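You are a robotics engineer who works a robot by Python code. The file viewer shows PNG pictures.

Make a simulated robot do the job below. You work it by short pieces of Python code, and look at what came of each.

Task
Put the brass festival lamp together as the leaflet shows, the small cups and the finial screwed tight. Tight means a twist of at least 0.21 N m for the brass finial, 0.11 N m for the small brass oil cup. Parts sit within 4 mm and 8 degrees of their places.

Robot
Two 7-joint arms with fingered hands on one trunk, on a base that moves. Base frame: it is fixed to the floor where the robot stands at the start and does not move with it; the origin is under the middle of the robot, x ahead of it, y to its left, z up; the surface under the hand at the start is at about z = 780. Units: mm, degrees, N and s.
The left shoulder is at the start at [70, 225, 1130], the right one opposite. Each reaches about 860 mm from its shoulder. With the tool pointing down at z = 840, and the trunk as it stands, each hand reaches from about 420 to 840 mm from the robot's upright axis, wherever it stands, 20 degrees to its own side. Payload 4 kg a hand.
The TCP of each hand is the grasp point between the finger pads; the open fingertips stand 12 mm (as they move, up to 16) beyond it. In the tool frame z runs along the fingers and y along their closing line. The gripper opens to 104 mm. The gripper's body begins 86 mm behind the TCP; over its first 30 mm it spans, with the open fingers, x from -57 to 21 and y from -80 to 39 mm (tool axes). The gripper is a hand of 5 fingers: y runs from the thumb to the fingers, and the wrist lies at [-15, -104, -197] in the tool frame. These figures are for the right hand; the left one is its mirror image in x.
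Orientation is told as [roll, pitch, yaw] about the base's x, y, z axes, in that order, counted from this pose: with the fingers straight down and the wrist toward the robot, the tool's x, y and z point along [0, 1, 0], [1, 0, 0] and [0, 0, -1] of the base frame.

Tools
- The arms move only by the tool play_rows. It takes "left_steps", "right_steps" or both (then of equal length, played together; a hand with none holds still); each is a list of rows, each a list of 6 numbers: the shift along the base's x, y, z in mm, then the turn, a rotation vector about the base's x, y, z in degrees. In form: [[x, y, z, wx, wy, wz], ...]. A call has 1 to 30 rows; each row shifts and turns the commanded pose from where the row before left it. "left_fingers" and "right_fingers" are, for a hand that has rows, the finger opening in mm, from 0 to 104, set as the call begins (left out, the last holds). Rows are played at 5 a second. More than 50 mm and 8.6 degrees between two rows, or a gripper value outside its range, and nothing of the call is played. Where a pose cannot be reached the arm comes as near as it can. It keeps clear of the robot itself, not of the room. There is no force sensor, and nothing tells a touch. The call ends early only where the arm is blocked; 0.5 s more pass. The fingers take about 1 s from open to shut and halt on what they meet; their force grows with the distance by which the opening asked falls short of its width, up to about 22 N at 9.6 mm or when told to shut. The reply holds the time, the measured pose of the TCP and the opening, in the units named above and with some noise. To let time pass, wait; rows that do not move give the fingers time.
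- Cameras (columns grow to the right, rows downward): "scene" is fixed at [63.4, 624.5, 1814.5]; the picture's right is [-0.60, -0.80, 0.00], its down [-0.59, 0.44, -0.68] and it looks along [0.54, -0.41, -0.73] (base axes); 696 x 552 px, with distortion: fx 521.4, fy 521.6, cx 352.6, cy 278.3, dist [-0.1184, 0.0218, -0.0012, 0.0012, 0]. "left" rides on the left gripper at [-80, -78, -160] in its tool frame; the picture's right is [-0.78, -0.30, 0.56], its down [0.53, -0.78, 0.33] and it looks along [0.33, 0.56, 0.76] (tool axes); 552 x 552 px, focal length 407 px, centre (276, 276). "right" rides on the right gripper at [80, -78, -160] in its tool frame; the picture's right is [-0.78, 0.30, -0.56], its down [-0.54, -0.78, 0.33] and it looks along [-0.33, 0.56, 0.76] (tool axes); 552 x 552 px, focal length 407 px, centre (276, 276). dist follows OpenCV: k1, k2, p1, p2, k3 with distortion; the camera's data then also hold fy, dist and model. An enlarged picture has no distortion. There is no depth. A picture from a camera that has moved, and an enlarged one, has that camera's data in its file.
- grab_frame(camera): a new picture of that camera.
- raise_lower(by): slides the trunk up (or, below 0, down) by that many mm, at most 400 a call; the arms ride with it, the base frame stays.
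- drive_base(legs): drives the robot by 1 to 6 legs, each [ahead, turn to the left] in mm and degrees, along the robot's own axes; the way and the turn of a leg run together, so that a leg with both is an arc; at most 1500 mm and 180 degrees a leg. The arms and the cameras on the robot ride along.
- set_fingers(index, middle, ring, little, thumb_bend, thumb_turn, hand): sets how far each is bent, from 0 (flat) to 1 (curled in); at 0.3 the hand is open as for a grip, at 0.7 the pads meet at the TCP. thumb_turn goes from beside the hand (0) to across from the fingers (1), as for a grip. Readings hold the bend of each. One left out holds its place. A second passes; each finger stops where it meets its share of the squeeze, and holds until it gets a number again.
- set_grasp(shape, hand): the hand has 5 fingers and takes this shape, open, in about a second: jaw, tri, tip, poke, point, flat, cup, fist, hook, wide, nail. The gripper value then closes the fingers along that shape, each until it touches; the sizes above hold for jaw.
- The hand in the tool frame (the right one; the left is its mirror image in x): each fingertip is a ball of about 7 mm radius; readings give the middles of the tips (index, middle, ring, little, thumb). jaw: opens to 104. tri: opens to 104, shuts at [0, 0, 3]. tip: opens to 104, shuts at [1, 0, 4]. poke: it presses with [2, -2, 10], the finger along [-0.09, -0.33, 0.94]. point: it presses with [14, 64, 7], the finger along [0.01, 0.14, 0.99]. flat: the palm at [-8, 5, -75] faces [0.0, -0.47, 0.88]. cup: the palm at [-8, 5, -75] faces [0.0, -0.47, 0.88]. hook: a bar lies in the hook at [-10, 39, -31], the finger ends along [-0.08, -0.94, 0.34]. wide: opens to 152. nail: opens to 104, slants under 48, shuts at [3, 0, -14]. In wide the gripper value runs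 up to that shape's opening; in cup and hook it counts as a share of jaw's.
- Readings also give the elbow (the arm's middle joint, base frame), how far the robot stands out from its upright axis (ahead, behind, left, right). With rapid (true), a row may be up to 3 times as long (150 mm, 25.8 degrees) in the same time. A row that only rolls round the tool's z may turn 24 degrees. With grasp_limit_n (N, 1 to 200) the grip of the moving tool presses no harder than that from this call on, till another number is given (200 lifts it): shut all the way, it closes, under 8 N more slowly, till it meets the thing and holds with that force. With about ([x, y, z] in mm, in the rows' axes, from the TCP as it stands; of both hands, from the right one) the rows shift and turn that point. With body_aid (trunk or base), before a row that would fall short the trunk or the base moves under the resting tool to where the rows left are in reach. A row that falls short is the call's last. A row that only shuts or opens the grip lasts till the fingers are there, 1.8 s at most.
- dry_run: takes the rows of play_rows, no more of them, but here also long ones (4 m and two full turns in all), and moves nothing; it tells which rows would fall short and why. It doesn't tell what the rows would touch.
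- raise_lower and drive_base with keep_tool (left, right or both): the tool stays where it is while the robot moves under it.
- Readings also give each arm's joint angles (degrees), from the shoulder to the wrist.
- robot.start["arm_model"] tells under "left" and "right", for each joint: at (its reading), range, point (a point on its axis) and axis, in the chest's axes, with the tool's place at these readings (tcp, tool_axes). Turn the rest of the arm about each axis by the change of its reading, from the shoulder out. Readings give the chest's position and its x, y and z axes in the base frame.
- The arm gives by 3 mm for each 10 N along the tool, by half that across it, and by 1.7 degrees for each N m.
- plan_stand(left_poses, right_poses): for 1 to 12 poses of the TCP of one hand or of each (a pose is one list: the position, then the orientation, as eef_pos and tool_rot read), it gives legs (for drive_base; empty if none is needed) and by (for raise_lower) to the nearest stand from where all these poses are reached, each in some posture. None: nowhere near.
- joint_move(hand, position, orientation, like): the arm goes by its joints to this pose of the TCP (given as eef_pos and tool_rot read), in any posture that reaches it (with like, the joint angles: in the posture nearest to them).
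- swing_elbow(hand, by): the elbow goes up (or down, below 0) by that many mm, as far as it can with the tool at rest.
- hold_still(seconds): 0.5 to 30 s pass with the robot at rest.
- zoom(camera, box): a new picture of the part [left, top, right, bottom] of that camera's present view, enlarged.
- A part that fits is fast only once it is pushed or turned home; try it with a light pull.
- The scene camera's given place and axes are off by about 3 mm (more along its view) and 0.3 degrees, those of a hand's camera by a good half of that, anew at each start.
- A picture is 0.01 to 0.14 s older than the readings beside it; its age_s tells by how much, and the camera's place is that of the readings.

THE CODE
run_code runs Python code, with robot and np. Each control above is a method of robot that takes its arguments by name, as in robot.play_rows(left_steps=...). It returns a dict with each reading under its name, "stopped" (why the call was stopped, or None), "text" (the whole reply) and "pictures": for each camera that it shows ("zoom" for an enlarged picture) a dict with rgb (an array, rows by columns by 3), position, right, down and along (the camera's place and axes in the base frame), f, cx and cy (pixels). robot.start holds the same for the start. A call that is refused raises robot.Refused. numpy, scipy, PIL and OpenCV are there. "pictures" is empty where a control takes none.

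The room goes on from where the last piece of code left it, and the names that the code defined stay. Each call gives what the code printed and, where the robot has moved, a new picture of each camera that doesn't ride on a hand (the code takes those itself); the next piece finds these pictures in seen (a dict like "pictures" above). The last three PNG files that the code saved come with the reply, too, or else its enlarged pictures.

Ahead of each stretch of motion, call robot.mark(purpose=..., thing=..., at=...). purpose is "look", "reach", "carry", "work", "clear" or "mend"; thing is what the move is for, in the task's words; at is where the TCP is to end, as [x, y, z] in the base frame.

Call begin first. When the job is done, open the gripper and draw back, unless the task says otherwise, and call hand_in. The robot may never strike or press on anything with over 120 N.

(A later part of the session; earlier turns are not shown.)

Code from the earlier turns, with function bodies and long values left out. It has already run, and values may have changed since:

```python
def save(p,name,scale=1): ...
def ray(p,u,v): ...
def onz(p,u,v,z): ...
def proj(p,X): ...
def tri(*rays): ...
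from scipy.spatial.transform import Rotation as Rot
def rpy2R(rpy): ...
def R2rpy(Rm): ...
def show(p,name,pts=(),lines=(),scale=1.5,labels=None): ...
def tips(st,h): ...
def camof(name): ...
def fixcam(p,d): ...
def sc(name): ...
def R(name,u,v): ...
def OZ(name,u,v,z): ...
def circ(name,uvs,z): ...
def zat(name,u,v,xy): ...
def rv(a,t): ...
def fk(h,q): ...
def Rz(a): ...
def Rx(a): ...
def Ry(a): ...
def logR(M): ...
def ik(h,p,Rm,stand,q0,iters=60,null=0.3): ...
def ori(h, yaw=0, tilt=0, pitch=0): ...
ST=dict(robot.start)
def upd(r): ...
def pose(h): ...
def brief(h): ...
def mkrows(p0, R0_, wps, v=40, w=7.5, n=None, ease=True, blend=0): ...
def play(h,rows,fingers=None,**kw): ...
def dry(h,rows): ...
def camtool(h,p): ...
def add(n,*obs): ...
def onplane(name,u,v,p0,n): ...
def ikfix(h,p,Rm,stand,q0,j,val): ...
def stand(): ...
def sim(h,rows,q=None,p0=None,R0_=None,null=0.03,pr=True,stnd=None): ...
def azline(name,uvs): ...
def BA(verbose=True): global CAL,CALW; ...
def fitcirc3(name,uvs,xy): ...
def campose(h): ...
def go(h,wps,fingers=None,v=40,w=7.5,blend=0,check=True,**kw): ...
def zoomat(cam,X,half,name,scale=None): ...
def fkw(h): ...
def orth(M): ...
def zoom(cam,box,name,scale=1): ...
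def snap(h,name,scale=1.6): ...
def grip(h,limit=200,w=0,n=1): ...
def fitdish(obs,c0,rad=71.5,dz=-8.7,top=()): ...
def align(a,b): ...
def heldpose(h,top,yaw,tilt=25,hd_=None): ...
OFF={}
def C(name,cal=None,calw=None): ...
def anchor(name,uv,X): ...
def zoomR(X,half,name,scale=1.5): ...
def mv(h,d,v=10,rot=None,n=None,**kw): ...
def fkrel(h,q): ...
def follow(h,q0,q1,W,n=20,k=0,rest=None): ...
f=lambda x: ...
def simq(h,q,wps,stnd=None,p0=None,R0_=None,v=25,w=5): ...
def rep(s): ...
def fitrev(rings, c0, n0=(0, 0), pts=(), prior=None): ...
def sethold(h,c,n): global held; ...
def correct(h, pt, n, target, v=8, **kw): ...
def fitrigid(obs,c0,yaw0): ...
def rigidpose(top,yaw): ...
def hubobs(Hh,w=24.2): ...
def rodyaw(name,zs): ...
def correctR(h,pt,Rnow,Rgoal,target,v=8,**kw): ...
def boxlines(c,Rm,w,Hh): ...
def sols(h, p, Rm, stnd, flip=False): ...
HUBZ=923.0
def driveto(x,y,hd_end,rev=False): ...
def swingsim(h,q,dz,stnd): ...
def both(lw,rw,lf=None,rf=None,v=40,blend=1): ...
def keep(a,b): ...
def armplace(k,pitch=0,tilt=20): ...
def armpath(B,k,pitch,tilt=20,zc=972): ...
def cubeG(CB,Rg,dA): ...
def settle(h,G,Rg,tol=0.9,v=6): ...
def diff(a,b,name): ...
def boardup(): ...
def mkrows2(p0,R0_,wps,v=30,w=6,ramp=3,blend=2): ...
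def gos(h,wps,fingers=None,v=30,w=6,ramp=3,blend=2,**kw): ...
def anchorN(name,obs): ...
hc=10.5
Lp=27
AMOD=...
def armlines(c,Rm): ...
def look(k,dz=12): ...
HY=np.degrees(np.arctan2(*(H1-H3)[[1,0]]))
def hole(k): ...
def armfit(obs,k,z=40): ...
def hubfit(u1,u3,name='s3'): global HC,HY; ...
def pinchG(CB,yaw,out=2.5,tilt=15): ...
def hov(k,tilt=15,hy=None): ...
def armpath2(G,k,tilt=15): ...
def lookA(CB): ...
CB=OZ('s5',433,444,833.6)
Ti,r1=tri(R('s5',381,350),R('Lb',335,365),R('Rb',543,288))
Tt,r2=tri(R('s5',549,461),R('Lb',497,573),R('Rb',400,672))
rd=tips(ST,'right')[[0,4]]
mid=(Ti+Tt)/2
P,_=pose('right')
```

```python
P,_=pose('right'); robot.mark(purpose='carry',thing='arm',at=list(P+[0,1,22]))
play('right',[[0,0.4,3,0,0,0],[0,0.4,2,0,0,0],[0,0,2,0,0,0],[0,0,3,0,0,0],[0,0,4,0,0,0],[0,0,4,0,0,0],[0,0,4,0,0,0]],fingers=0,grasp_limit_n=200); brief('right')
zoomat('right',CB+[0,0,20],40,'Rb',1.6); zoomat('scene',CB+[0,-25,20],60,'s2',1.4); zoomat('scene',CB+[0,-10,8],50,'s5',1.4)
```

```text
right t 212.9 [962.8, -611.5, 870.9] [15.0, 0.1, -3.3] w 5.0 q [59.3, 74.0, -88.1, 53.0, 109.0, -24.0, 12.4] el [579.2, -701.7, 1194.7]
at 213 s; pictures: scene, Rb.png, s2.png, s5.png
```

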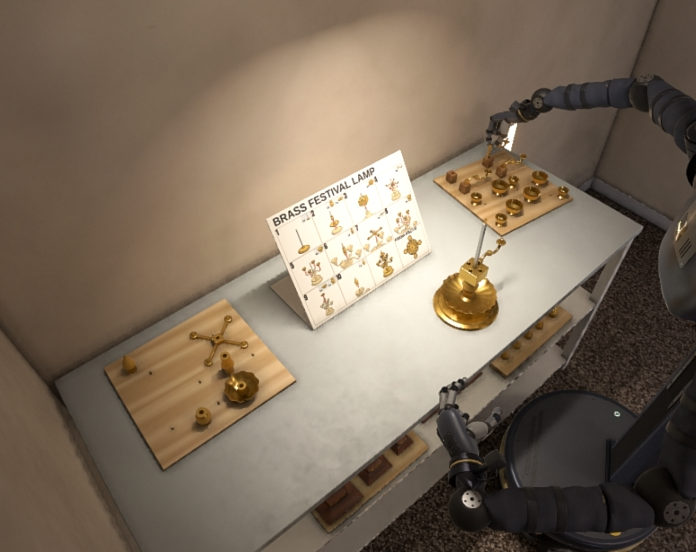

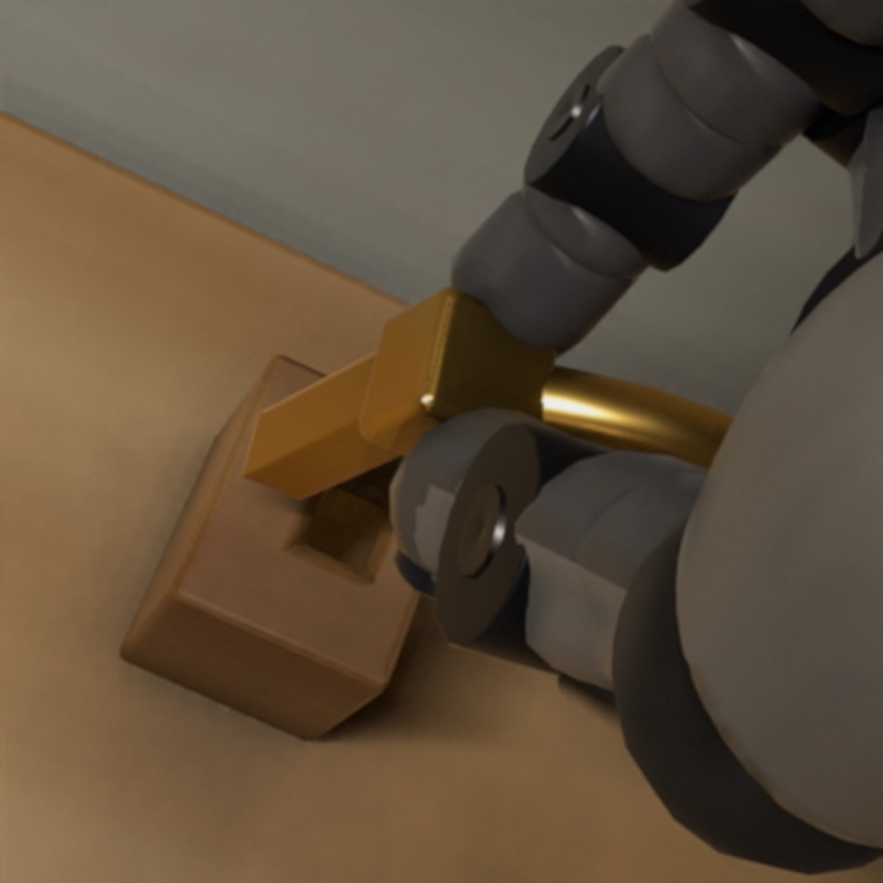

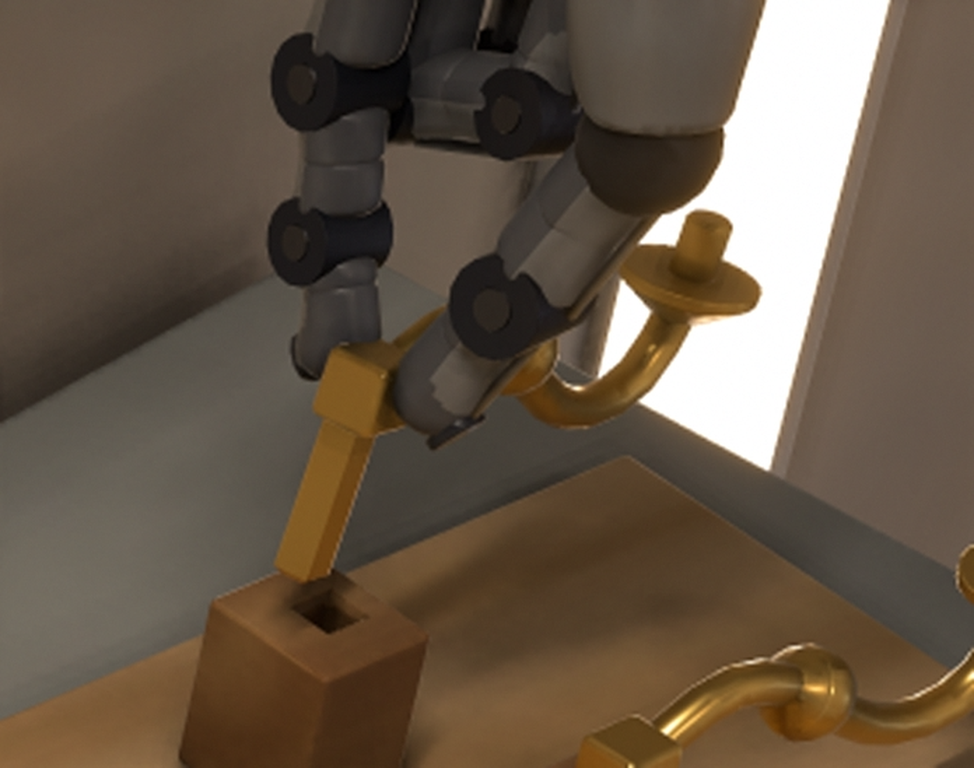

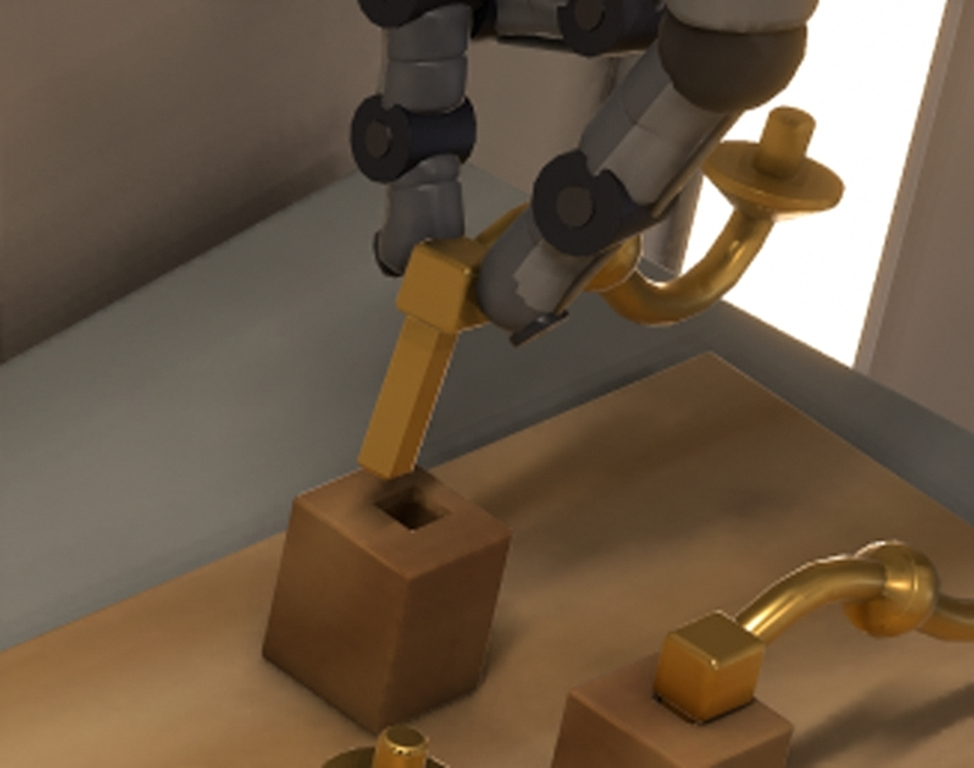

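```python
S=OZ('s2',330,610,823); print(S); OFF.pop('s2',None); S=OZ('s2',330,610,823); OFF.pop('Rb',None); print(S,OZ('Rb',343,535,823))
anchorN('Rb',[((343,535),S)])
obs=[('s2',(276,568),'p++'),('s2',(303,583),'p-+'),('s2',(329,574),'p--'),('s2',(314,408),'b++'),('s2',(367,437),'b-+'),('s2',(332,349),'t++'),('s2',(386,377),'t-+'),('s2',(381,340),'t+-'),('s2',(708,219),'cup'),
('Rb',(261,411),'p++'),('Rb',(243,475),'p-+'),('Rb',(300,499),'p--'),('Rb',(452,289),'t++'),('Rb',(428,400),'t-+'),('Rb',(556,350),'t+-'),('Rb',(360,432),'b-+'),('Rb',(385,322),'b++')]
c,Ra_=fitrigid([(n,np.array(uv),AMOD[k]) for n,uv,k in obs],CB+[0,0,35],0)
P,Rm=pose('right'); tip=c+Ra_@[0,0,-hc-Lp]; print(tip-P, c-P)
show(C('s2'),'o3',lines=armlines(c,Ra_),scale=1.4); show(C('Rb'),'o2',lines=armlines(c,Ra_),scale=1.6)
zoomat('scene',hole(0)+[0,15,0],40,'s3',1.4)
```

```text
[ 959.11 -606.99  823.  ]
[ 958.93 -606.44  823.  ] [ 958.77 -607.82  823.  ]
Rb off [ 0.2  1.4 -0.2] spread 0.0
at [ 960.51 -606.23  870.8 ] rpy [14.43  0.05  3.96] res [-0.3 -0.8 -0.  -0.7 -0.9 -0.1 -0.4 -0.4 -0.7 -0.6  0.2 -0.2 -0.2 -0.3 -1.9 -0.3  0.   0.7  0.5  1.3  0.7  0.7  0.4  0.4 -0.4  0.9 -0.7  1.3 -0.7 -0.5  0.1
  0.7  0.4  0.5]
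[ -2.97  14.59 -36.42] [-2.29  5.27 -0.1 ]
at 213 s; pictures: o3.png, o2.png, s3.png
```

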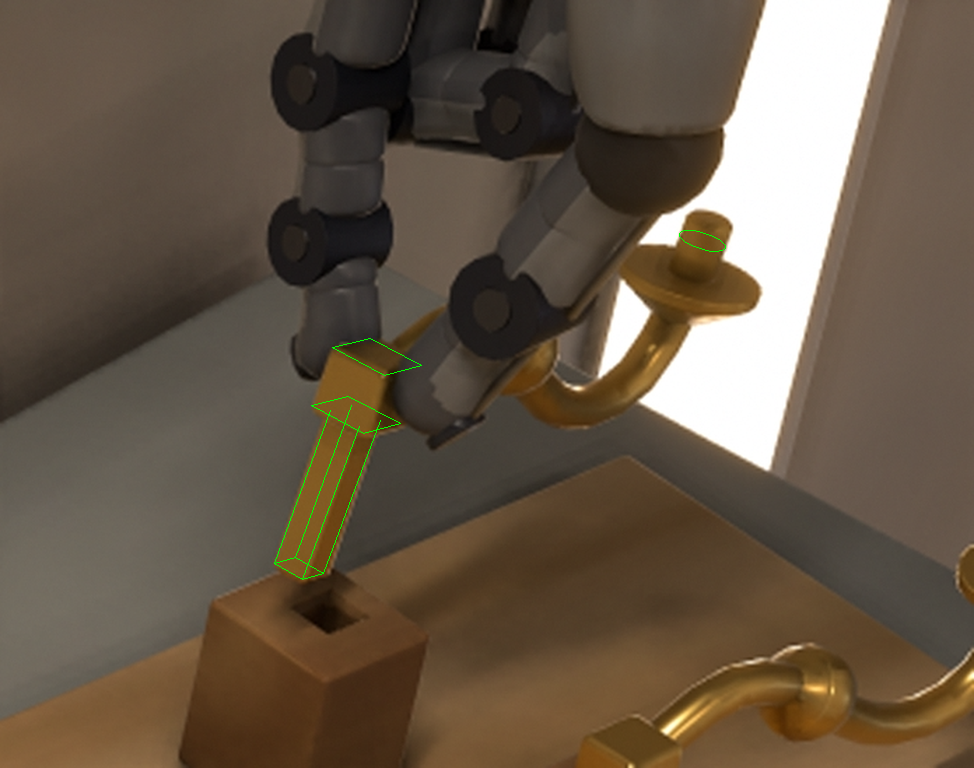

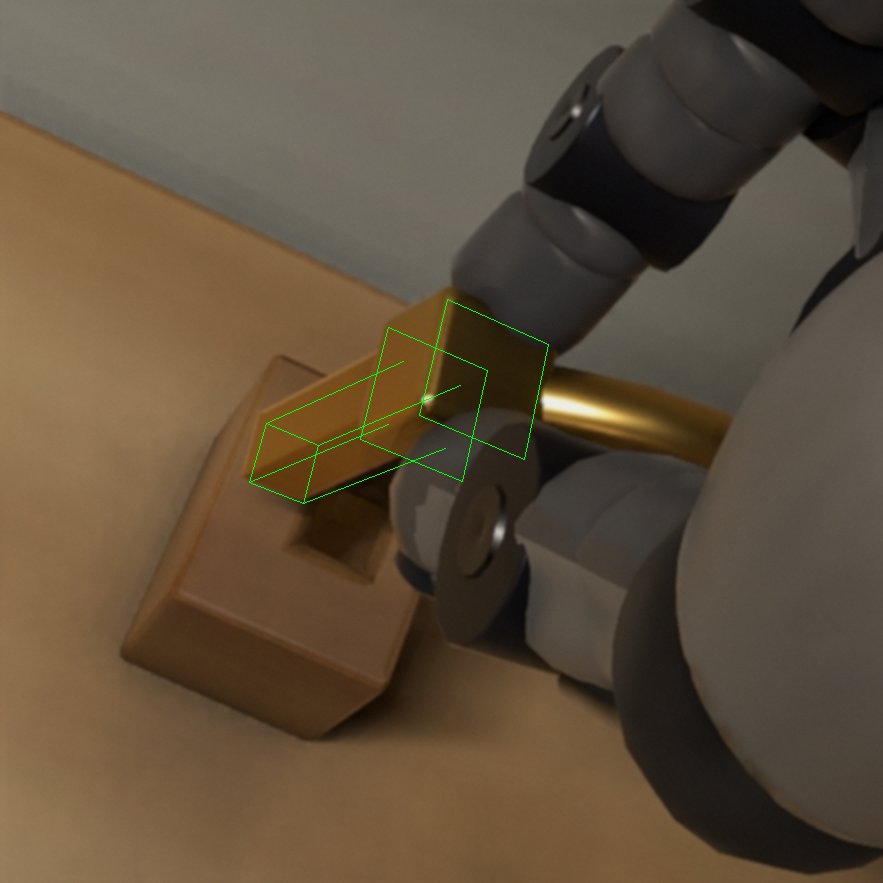

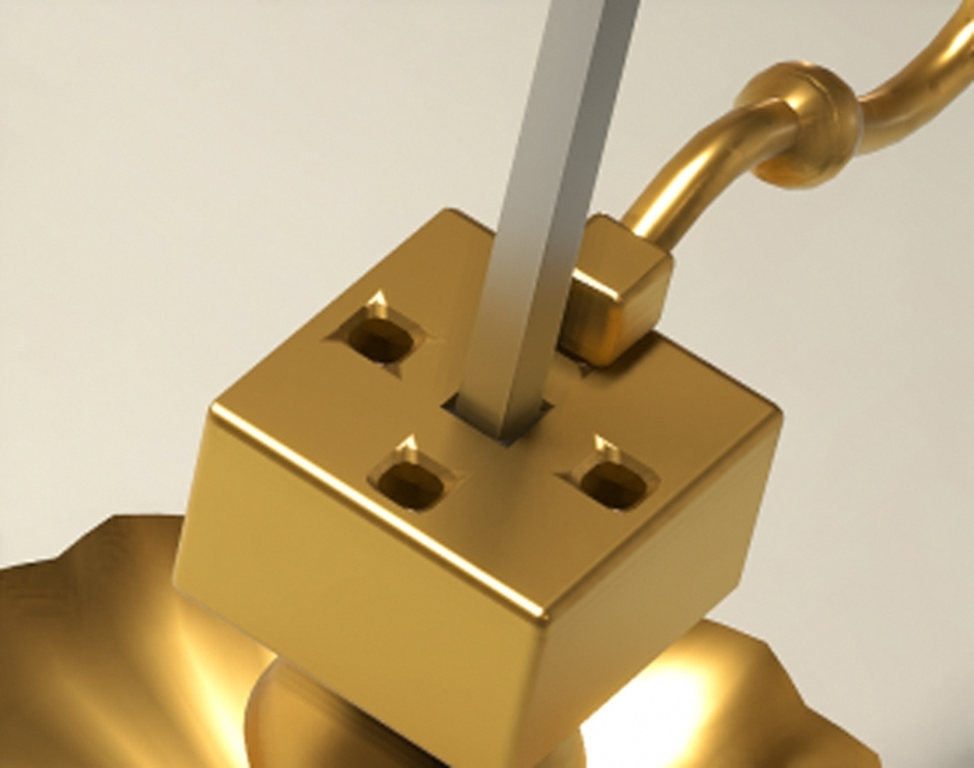

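```python
hubfit((380,340),(612,481))
P,Rm=pose('right'); held={'c':Rm.T@(tip-P),'R':Rm.T@Ra_}
def tipgoal(k,dz,out=0.8,dyaw=0):
    P,Rm=pose('right'); Rn=Rm@held['R']; yaw=Rot.from_matrix(Rn).as_euler('xyz',degrees=True)[2]
    Rg=Rz(HY+90*k+dyaw-yaw)@Rm; return hole(k)+Rz(HY+90*k)@[0,-out,dz]-Rg@held['c'],Rg
H,Rh=tipgoal(1,9); print(H,R2rpy(Rh))
O=lambda a:Rz(a)@Rm
wps=[(P+[-10,10,45],Rm),([790,-350,970],O(45)),(H+[38,-32,6],O(90)),(H,Rh)]
print(rep(simq('right',ST['right_joint angles'],wps)))
robot.mark(purpose='carry',thing='arm',at=list(H))
gos('right',wps,v=35,w=6.5)
look(1)
```

```text
hub [ 575.6 -115.3  923. ] 8.8 16.7
[ 607.24 -108.44  968.42] [15.    0.1  91.55]
q [ 76.  40. -88.  94.  97. -48.  -6.] margins [ 94.  63.  56.  43.  55.  66. 146.] err 0 minJ6 24 el_end [ 648. -518. 1190.] ymax -518 zmin 1190
right t 217.7 [607.1, -109.9, 968.7] [14.8, 0.3, 91.5] w 5.3 q [77.9, 40.6, -89.8, 94.5, 98.5, -47.4, -5.6] el [649.1, -516.1, 1197.4]
at 218 s; pictures: scene, Lb.png, s3.png, Rb.png
```

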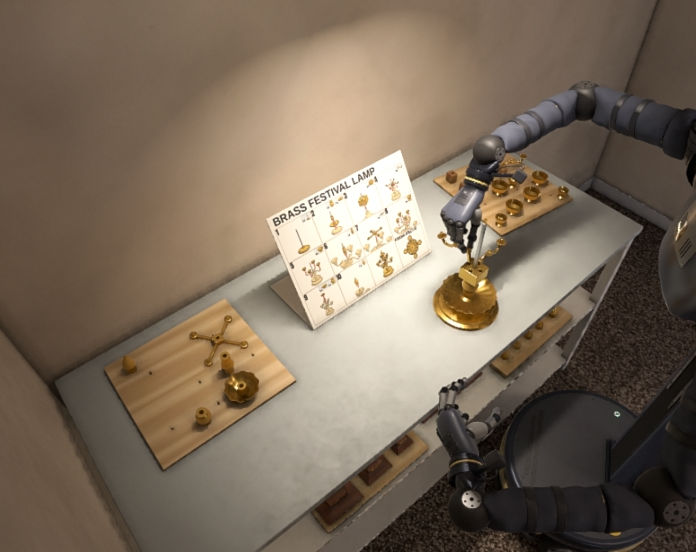

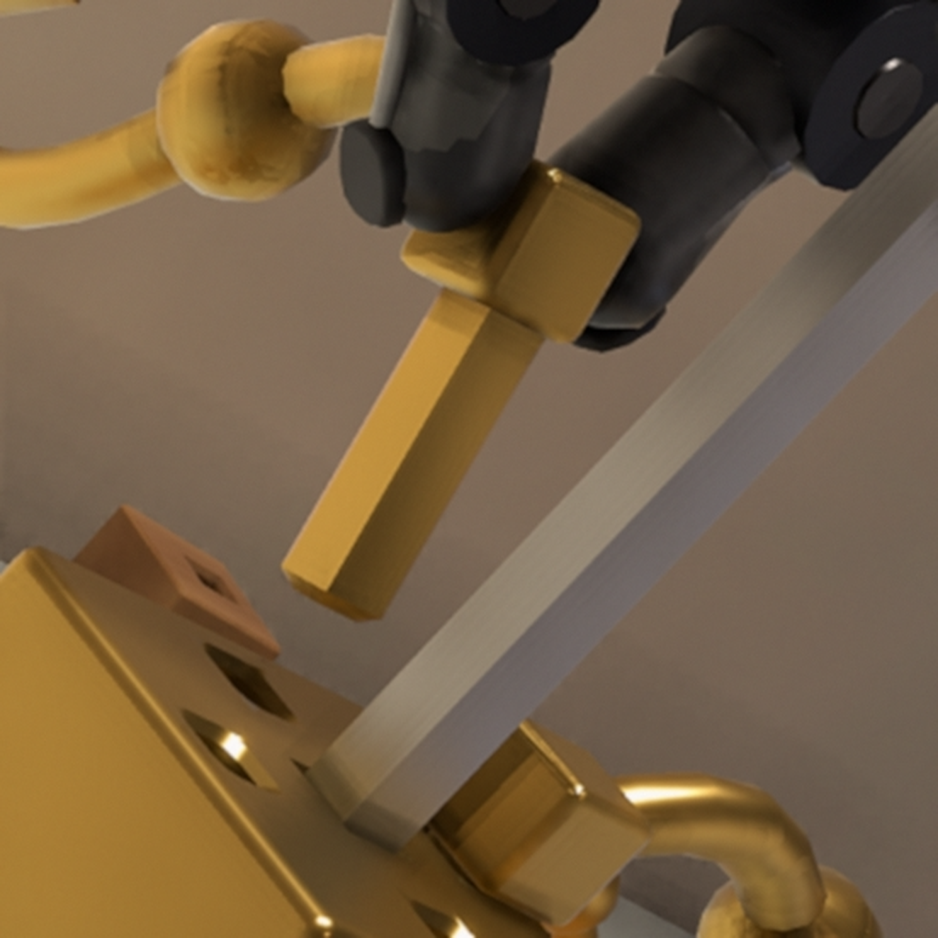

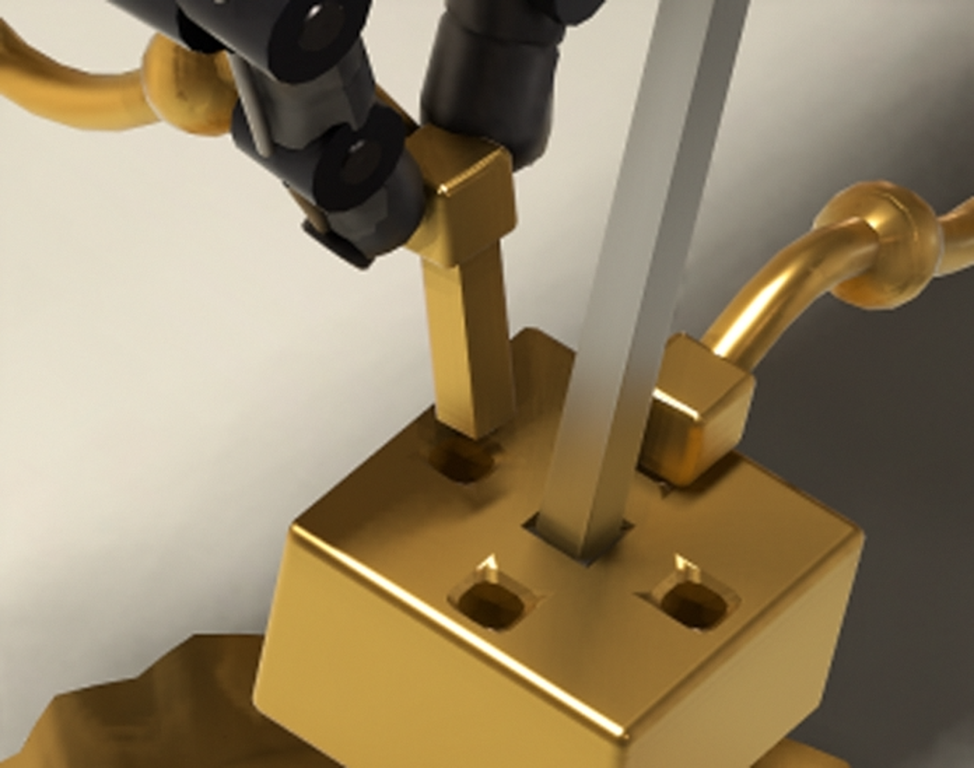

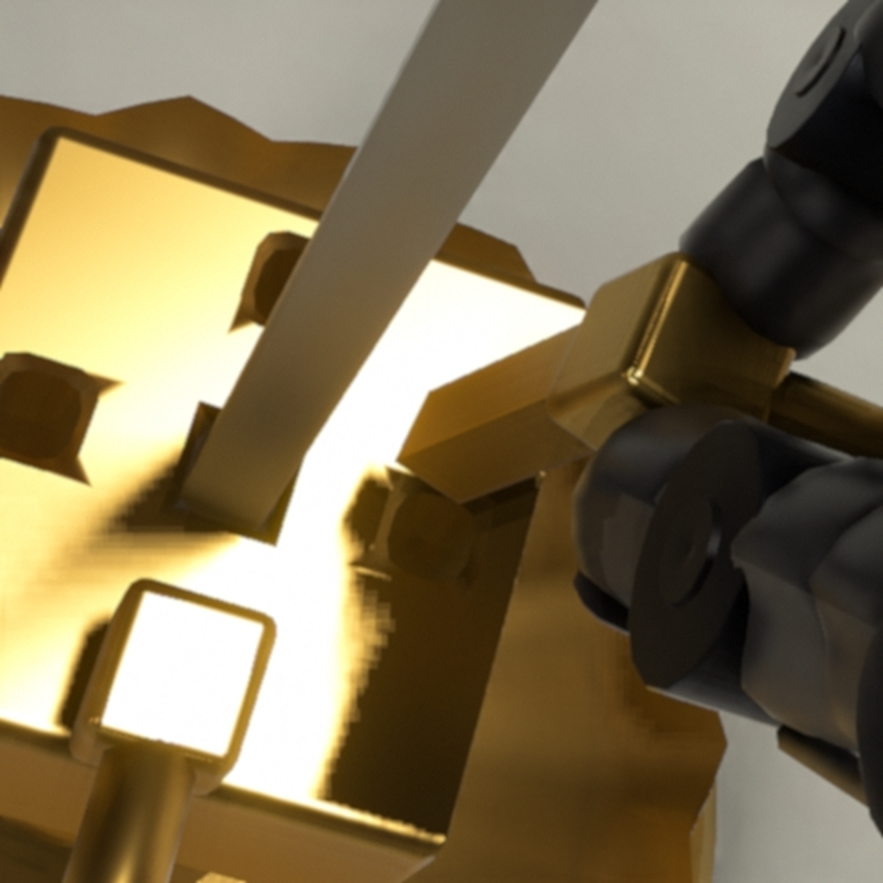

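```python
hubfit((461,458),(694,601))
anchorN('Lb',[((249,682),hole(1)),((227,749),hole(2))])
anchorN('Rb',[((39,411),hole(3)),((427,530),hole(1))])
obs=[('s3',(476,438),'p++'),('s3',(437,422),'p+-'),('s3',(514,413),'p-+'),('s3',(452,268),'b++'),('s3',(516,226),'b-+'),('s3',(443,191),'t++'),('s3',(510,148),'t-+'),('s3',(428,122),'t--'),
('Lb',(330,592),'p++'),('Lb',(281,569),'p+-'),('Lb',(385,616),'p-+'),('Lb',(489,300),'b++'),('Lb',(401,257),'b+-'),('Lb',(574,344),'b-+'),('Lb',(553,173),'t++'),('Lb',(641,221),'t-+'),
('Rb',(430,391),'p++'),('Rb',(397,459),'p-+'),('Rb',(461,502),'p--'),('Rb',(680,252),'t++'),('Rb',(633,377),'t-+'),('Rb',(795,352),'t+-'),('Rb',(549,410),'b-+')]
c,Ra_,tip=armfit(obs,1)
Rk=Rz(HY+90)
for n,o in [('p++',[('s3',476,438),('Lb',330,592),('Rb',430,391)]),('p-+',[('s3',514,413),('Lb',385,616),('Rb',397,459)]),('p+-',[('s3',437,422),('Lb',281,569)])]:
    X,r=tri(*[R(*x) for x in o]); print(n,(Rk.T@(X-hole(1))).round(1),r)
print('cube0 top',tri(R('s3',698,416),R('Lb',579,790),R('Rb',272,622)))
```

```text
hub [ 575.6 -115.5  923. ] 8.5 16.9
Lb off [1.7 1.3 1.5] spread 0.2
Rb off [-1.4  3.1  1. ] spread 0.2
at [ 601.18 -108.32  969.07] rpy [18.58  2.8  90.85] res [ 0.2  0.3  0.4  0.3 -0.1  0.5 -0.1 -0.3 -0.1 -0.4 -0.2  0.3 -0.5  0.4  1.4  0.2 -0.4 -0.  -0.1  0.1 -0.9 -0.  -0.  -1.4  0.3 -0.5  0.1 -1.2 -0.2 -0.4 -0.4
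 -0.4 -0.5  0.7 -0.1  0.5 -0.6 -0.  -0.2  0.6 -0.4  0.8 -0.6 -1.1 -0.1  0.4]
top rel [ 3.3 -9.6 46.1] tip rel [ 3.2  2.5 10.6] rpy rel [18.6  2.8 -7.6]
p++ [ 6.9  5.  11.9] [0.19, 0.53, 0.39]
p-+ [ 0.7  6.  12.4] [0.22, 0.47, 0.27]
p+- [ 5.5 -1.1  9.5] [0.21, 0.21]
cube0 top (array([ 577.67, -131.41,  933.81]), [3.57, 2.79, 6.14])
at 218 s; pictures: none, as the robot has not moved
```

```python
robot.mark(purpose='work',thing='arm into hub',at=list(hole(1)+[18,3,33]))
def aim(k,tip,Ra_,dz,out=0.9,v=5,extra=(0,0,0),frac=1.0):
    Rk=Rz(HY+90*k); yaw=Rot.from_matrix(Rk.T@Ra_).as_euler('xyz',degrees=True)[2]
    return correctR('right',tip,Rz(yaw*frac),np.eye(3),hole(k)+Rk@(np.array([0,-out,dz])+extra),v=v)
aim(1,tip,Ra_,3.0)
look(1)
```

```text
right t 218.8 [610.4, -110.4, 960.9] [15.2, 0.1, 99.1] w 5.3 q [75.7, 38.4, -87.4, 89.2, 104.7, -52.0, -18.9] el [648.7, -508.1, 1186.7]
at 219 s; pictures: scene, Lb.png, s3.png, Rb.png
```

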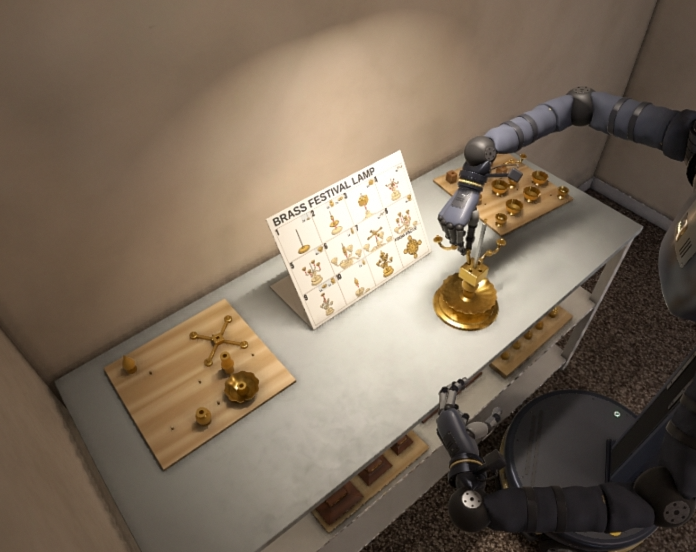

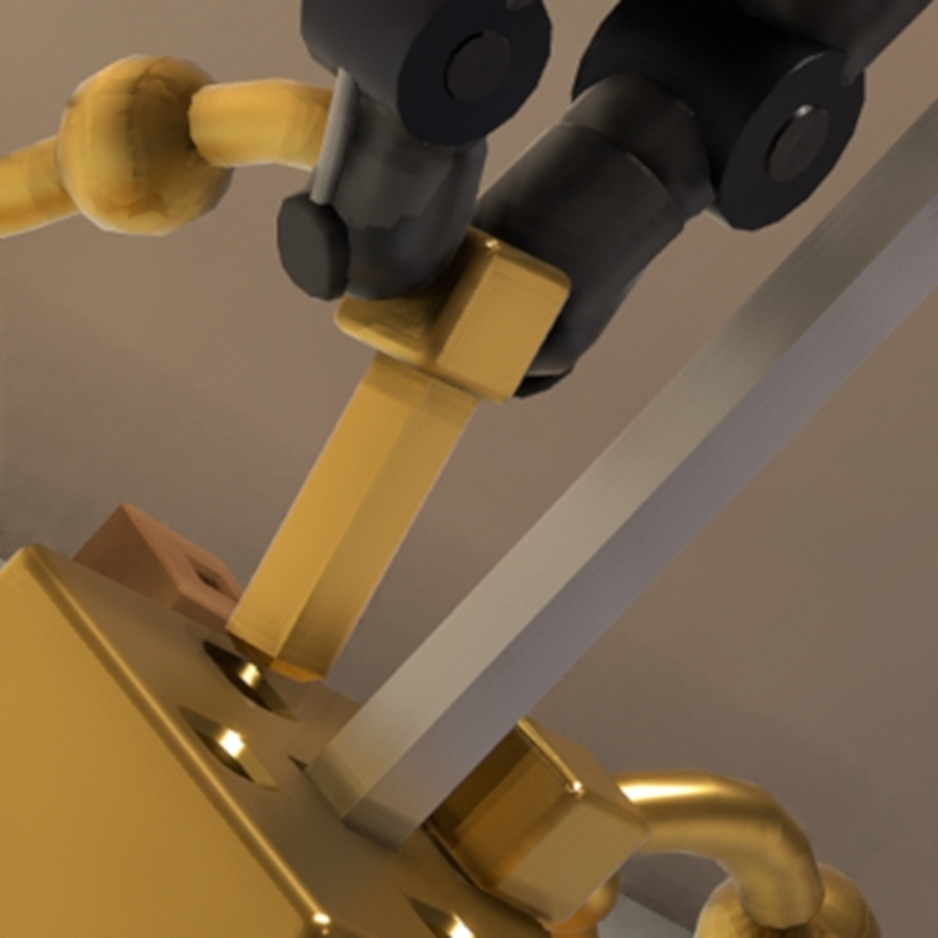

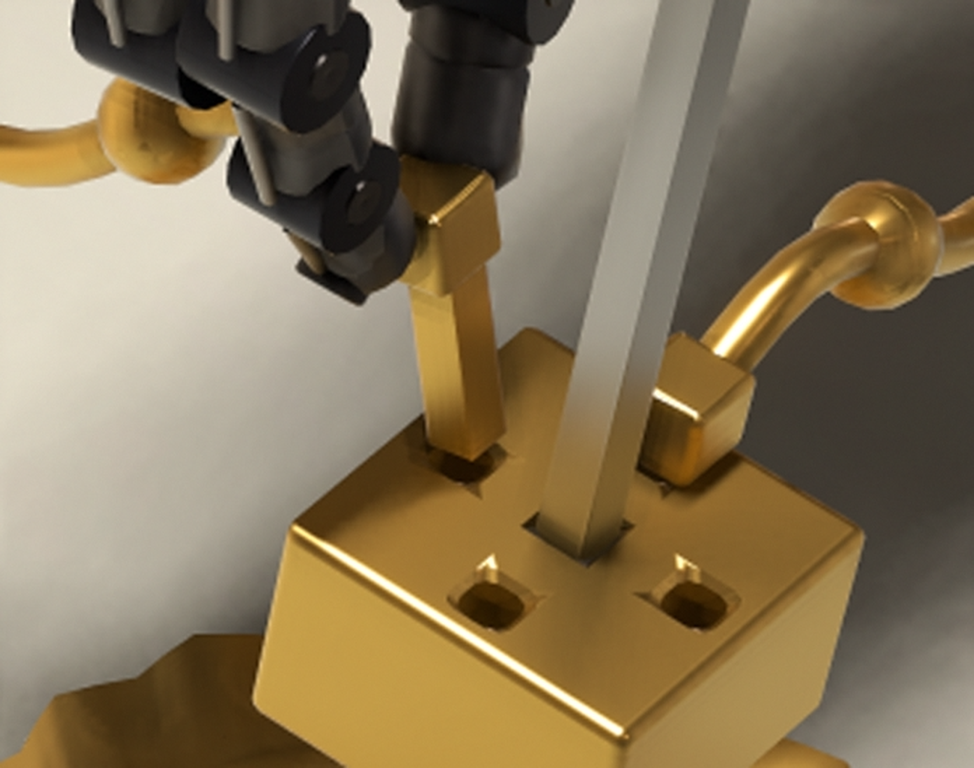

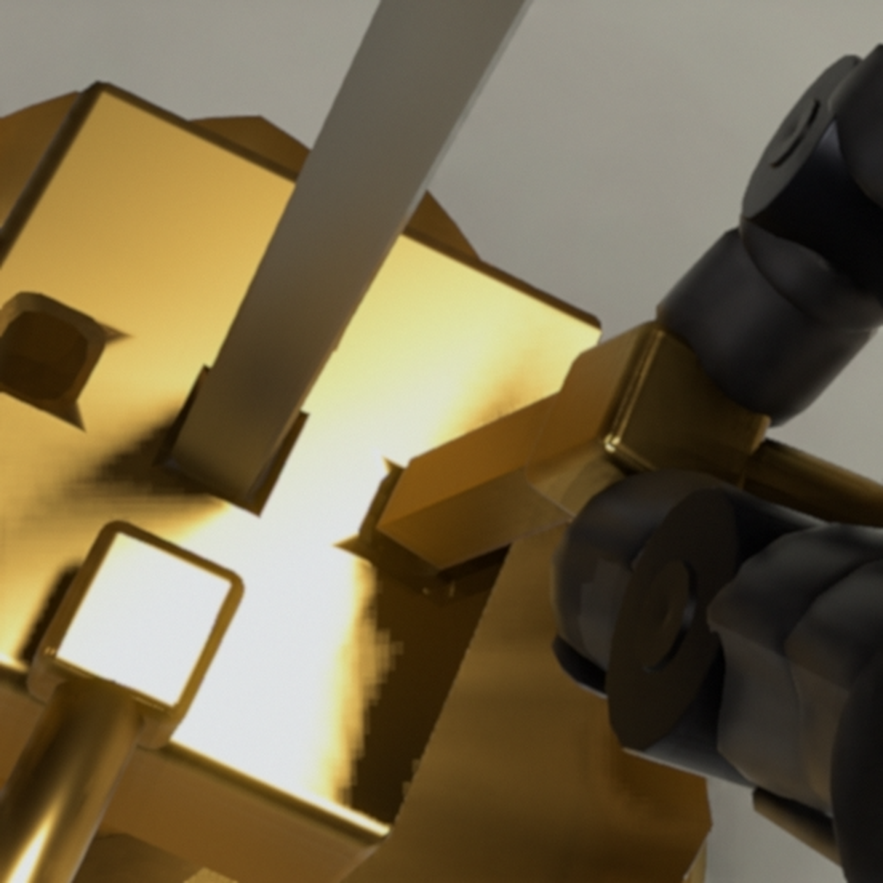

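```python
hubfit((461,458),(694,601))
anchorN('Lb',[((248,680),hole(1)),((226,747),hole(2))])
anchorN('Rb',[((41,349),hole(3)),((413,530),hole(1))])
obs=[('s3',(470,459),'p++'),('s3',(428,442),'p+-'),('s3',(505,433),'p-+'),('s3',(443,297),'b++'),('s3',(500,248),'b-+'),('s3',(435,220),'t++'),('s3',(488,171),'t-+'),
('Lb',(276,657),'p++'),('Lb',(226,626),'p+-'),('Lb',(328,677),'p-+'),('Lb',(424,369),'b++'),('Lb',(335,320),'b+-'),('Lb',(503,404),'b-+'),('Lb',(491,242),'t++'),('Lb',(571,281),'t-+'),
('Rb',(413,459),'p++'),('Rb',(377,527),'p-+'),('Rb',(440,571),'p--'),('Rb',(655,321),'t++'),('Rb',(611,443),'t-+'),('Rb',(769,418),'t+-'),('Rb',(527,478),'b-+')]
c,Ra_,tip=armfit(obs,1)
Rk=Rz(HY+90)
for n,o in [('p++',[('s3',470,459),('Lb',276,657),('Rb',413,459)]),('p-+',[('s3',505,433),('Lb',328,677),('Rb',377,527)]),('p+-',[('s3',428,442),('Lb',226,626)])]:
    X,r=tri(*[R(*x) for x in o]); print(n,(Rk.T@(X-hole(1))).round(1),r)
print([ (Rk.T@(OZ('Rb',*uv,HUBZ)-hole(1))).round(1) for uv in[(383,457),(335,545)]])
```

```text
hub [ 575.6 -115.5  923. ] 8.5 16.9
Lb off [1.7 1.3 1.4] spread 0.2
Rb off [-2.2  2.7  1. ] spread 0.4
at [ 603.75 -110.    961.4 ] rpy [18.28  3.46 95.95] res [ 0.   0.2  0.4  0.5 -0.3  0.1 -0.  -0.5  0.  -0.3 -0.5  0.3  0.1  0.6 -0.4 -0.1 -0.2  0.5 -0.9 -0.1  0.3 -1.4  0.4 -0.4  0.5 -1.1 -0.3 -0.4 -0.3 -0.3 -0.5
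  0.8 -0.1  0.3 -0.6 -0.1 -0.   0.5 -0.8  0.6 -0.6 -0.7 -0.3 -0.1]
top rel [  1.3 -11.9  38.4] tip rel [-0.3 -0.   2.9] rpy rel [18.3  3.5 -2.5]
p++ [3.3 2.9 4.1] [0.14, 0.48, 0.4]
p-+ [-3.2  3.3  4.5] [0.13, 0.4, 0.31]
p+- [ 2.5 -3.4  2.2] [0.11, 0.11]
[array([4.2, 4.7, 0. ]), array([-4.3,  5.3,  0. ])]
at 219 s; pictures: none, as the robot has not moved
```

```python
aim(1,tip,Ra_,-3.4,out=0.8,v=2.5,frac=0.7)
look(1)
```

```text
right t 220.0 [610.5, -108.3, 955.7] [14.8, 0.2, 100.9] w 5.5 q [75.0, 37.6, -87.0, 87.8, 105.3, -52.7, -21.7] el [647.9, -501.3, 1182.9]
at 220 s; pictures: scene, Lb.png, s3.png, Rb.png
```

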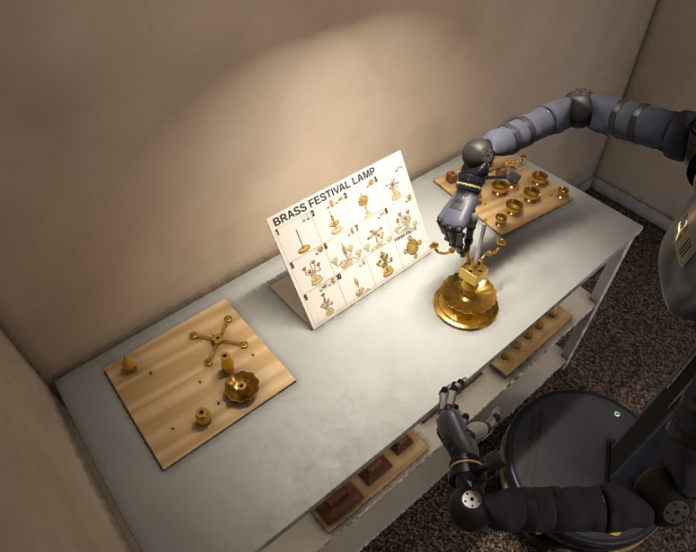

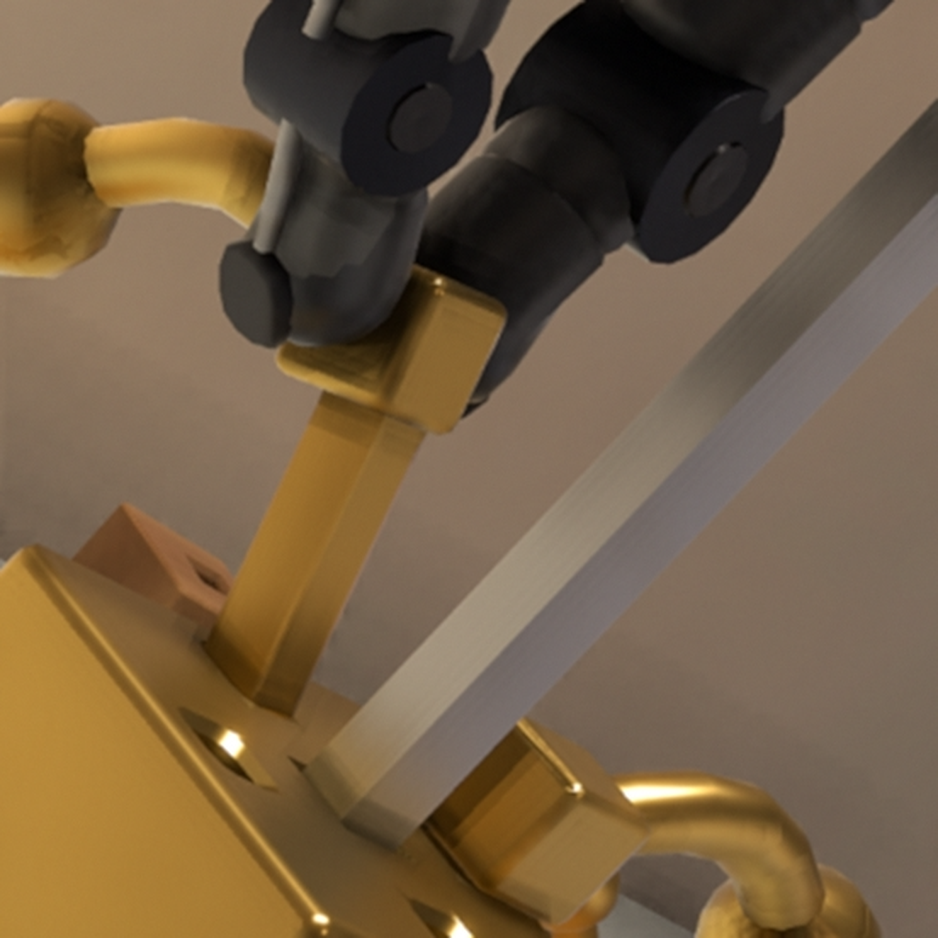

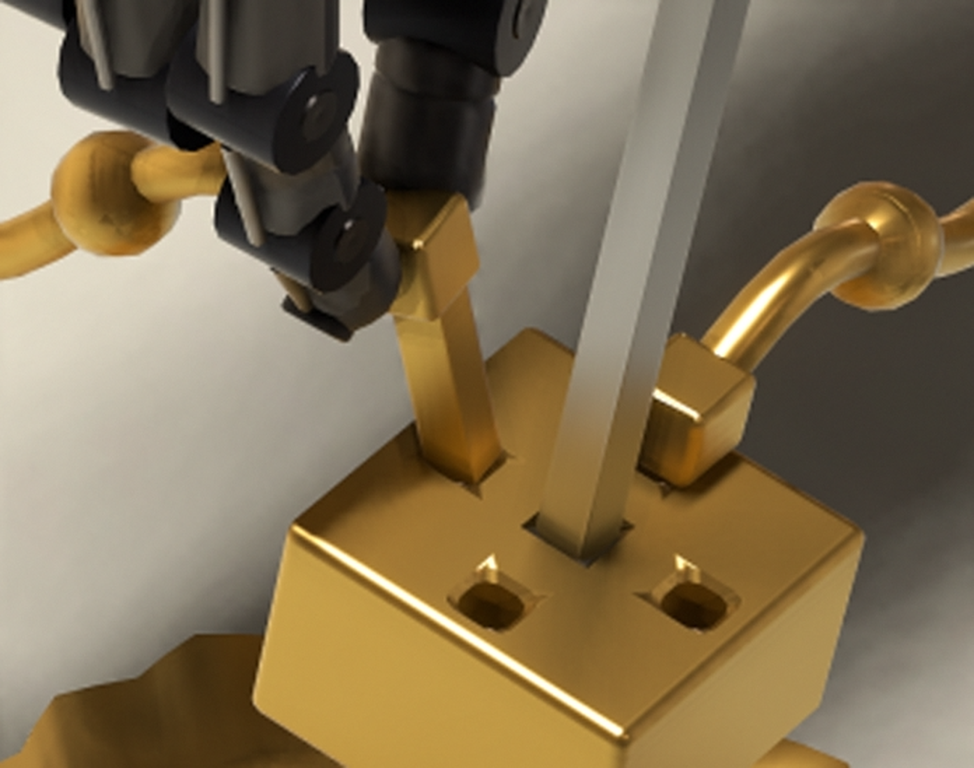

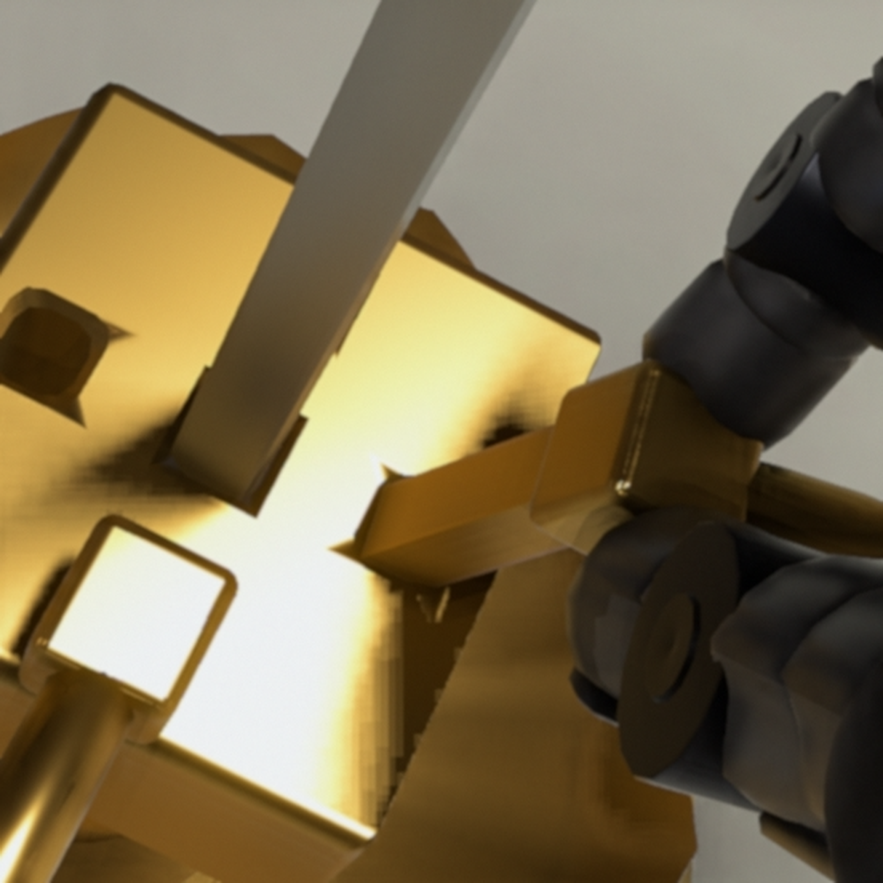

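```python
OFF['s3']=np.array([0,-0.3,0.2])
anchorN('Lb',[((248,680),hole(1)),((226,747),hole(2))])
anchorN('Rb',[((43,344),hole(3))])
obs=[('s3',(434,320),'b++'),('s3',(480,267),'b-+'),('s3',(418,244),'t++'),('s3',(462,193),'t-+'),
('Lb',(382,409),'b++'),('Lb',(276,361),'b+-'),('Lb',(449,434),'b-+'),('Lb',(438,283),'t++'),('Lb',(506,310),'t-+'),
('Rb',(651,360),'t++'),('Rb',(622,487),'t-+'),('Rb',(763,444),'t+-'),('Rb',(529,517),'b-+'),('Rb',(360,557),'p-+'),('Rb',(393,479),'p++'),('s3',(473,486),'p++')]
c,Ra_,tip=armfit(obs,1)
```

```text
Lb off [1.7 1.3 1.4] spread 0.2
Rb off [-1.6  1.6  0.8] spread 0.0
at [ 605.73 -109.16  955.66] rpy [ 22.24   1.37 103.95] res [-0.3 -0.3 -0.2 -0.1 -0.4  0.4 -0.   0.5  0.  -1.2  0.4 -0.2  0.1 -0.8 -0.4 -0.5 -0.4 -0.  -0.2  0.6 -1.1  0.7 -1.  -0.7 -0.3  0.   0.  -0.4 -0.7  0.7 -0.4
  0.2]
top rel [  1.9 -14.   32.7] tip rel [-0.3  0.1 -2. ] rpy rel [22.2  1.4  5.5]
at 220 s; pictures: none, as the robot has not moved
```

```python
def rel(k,rows):
    Rk=Rz(HY+90*k); return [list(np.r_[Rk@np.array(r[:3],float),Rk@np.array(r[3:],float)]) for r in rows]
robot.mark(purpose='work',thing='arm into hub',at=list(hole(1)+[5,0,31]))
play('right',rel(1,[[-0.2,1.2,-0.8,0,0,-1]]+[[-0.35,2.66,-0.3,0,0,-0.6]]*5)); brief('right')
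look(1)
```

```text
right t 221.5 [596.8, -111.4, 951.7] [14.7, 0.0, 97.1] w 5.5 q [74.9, 39.6, -88.5, 93.0, 100.7, -48.8, -13.7] el [646.9, -514.1, 1182.0]
at 221 s; pictures: scene, Lb.png, s3.png, Rb.png
```

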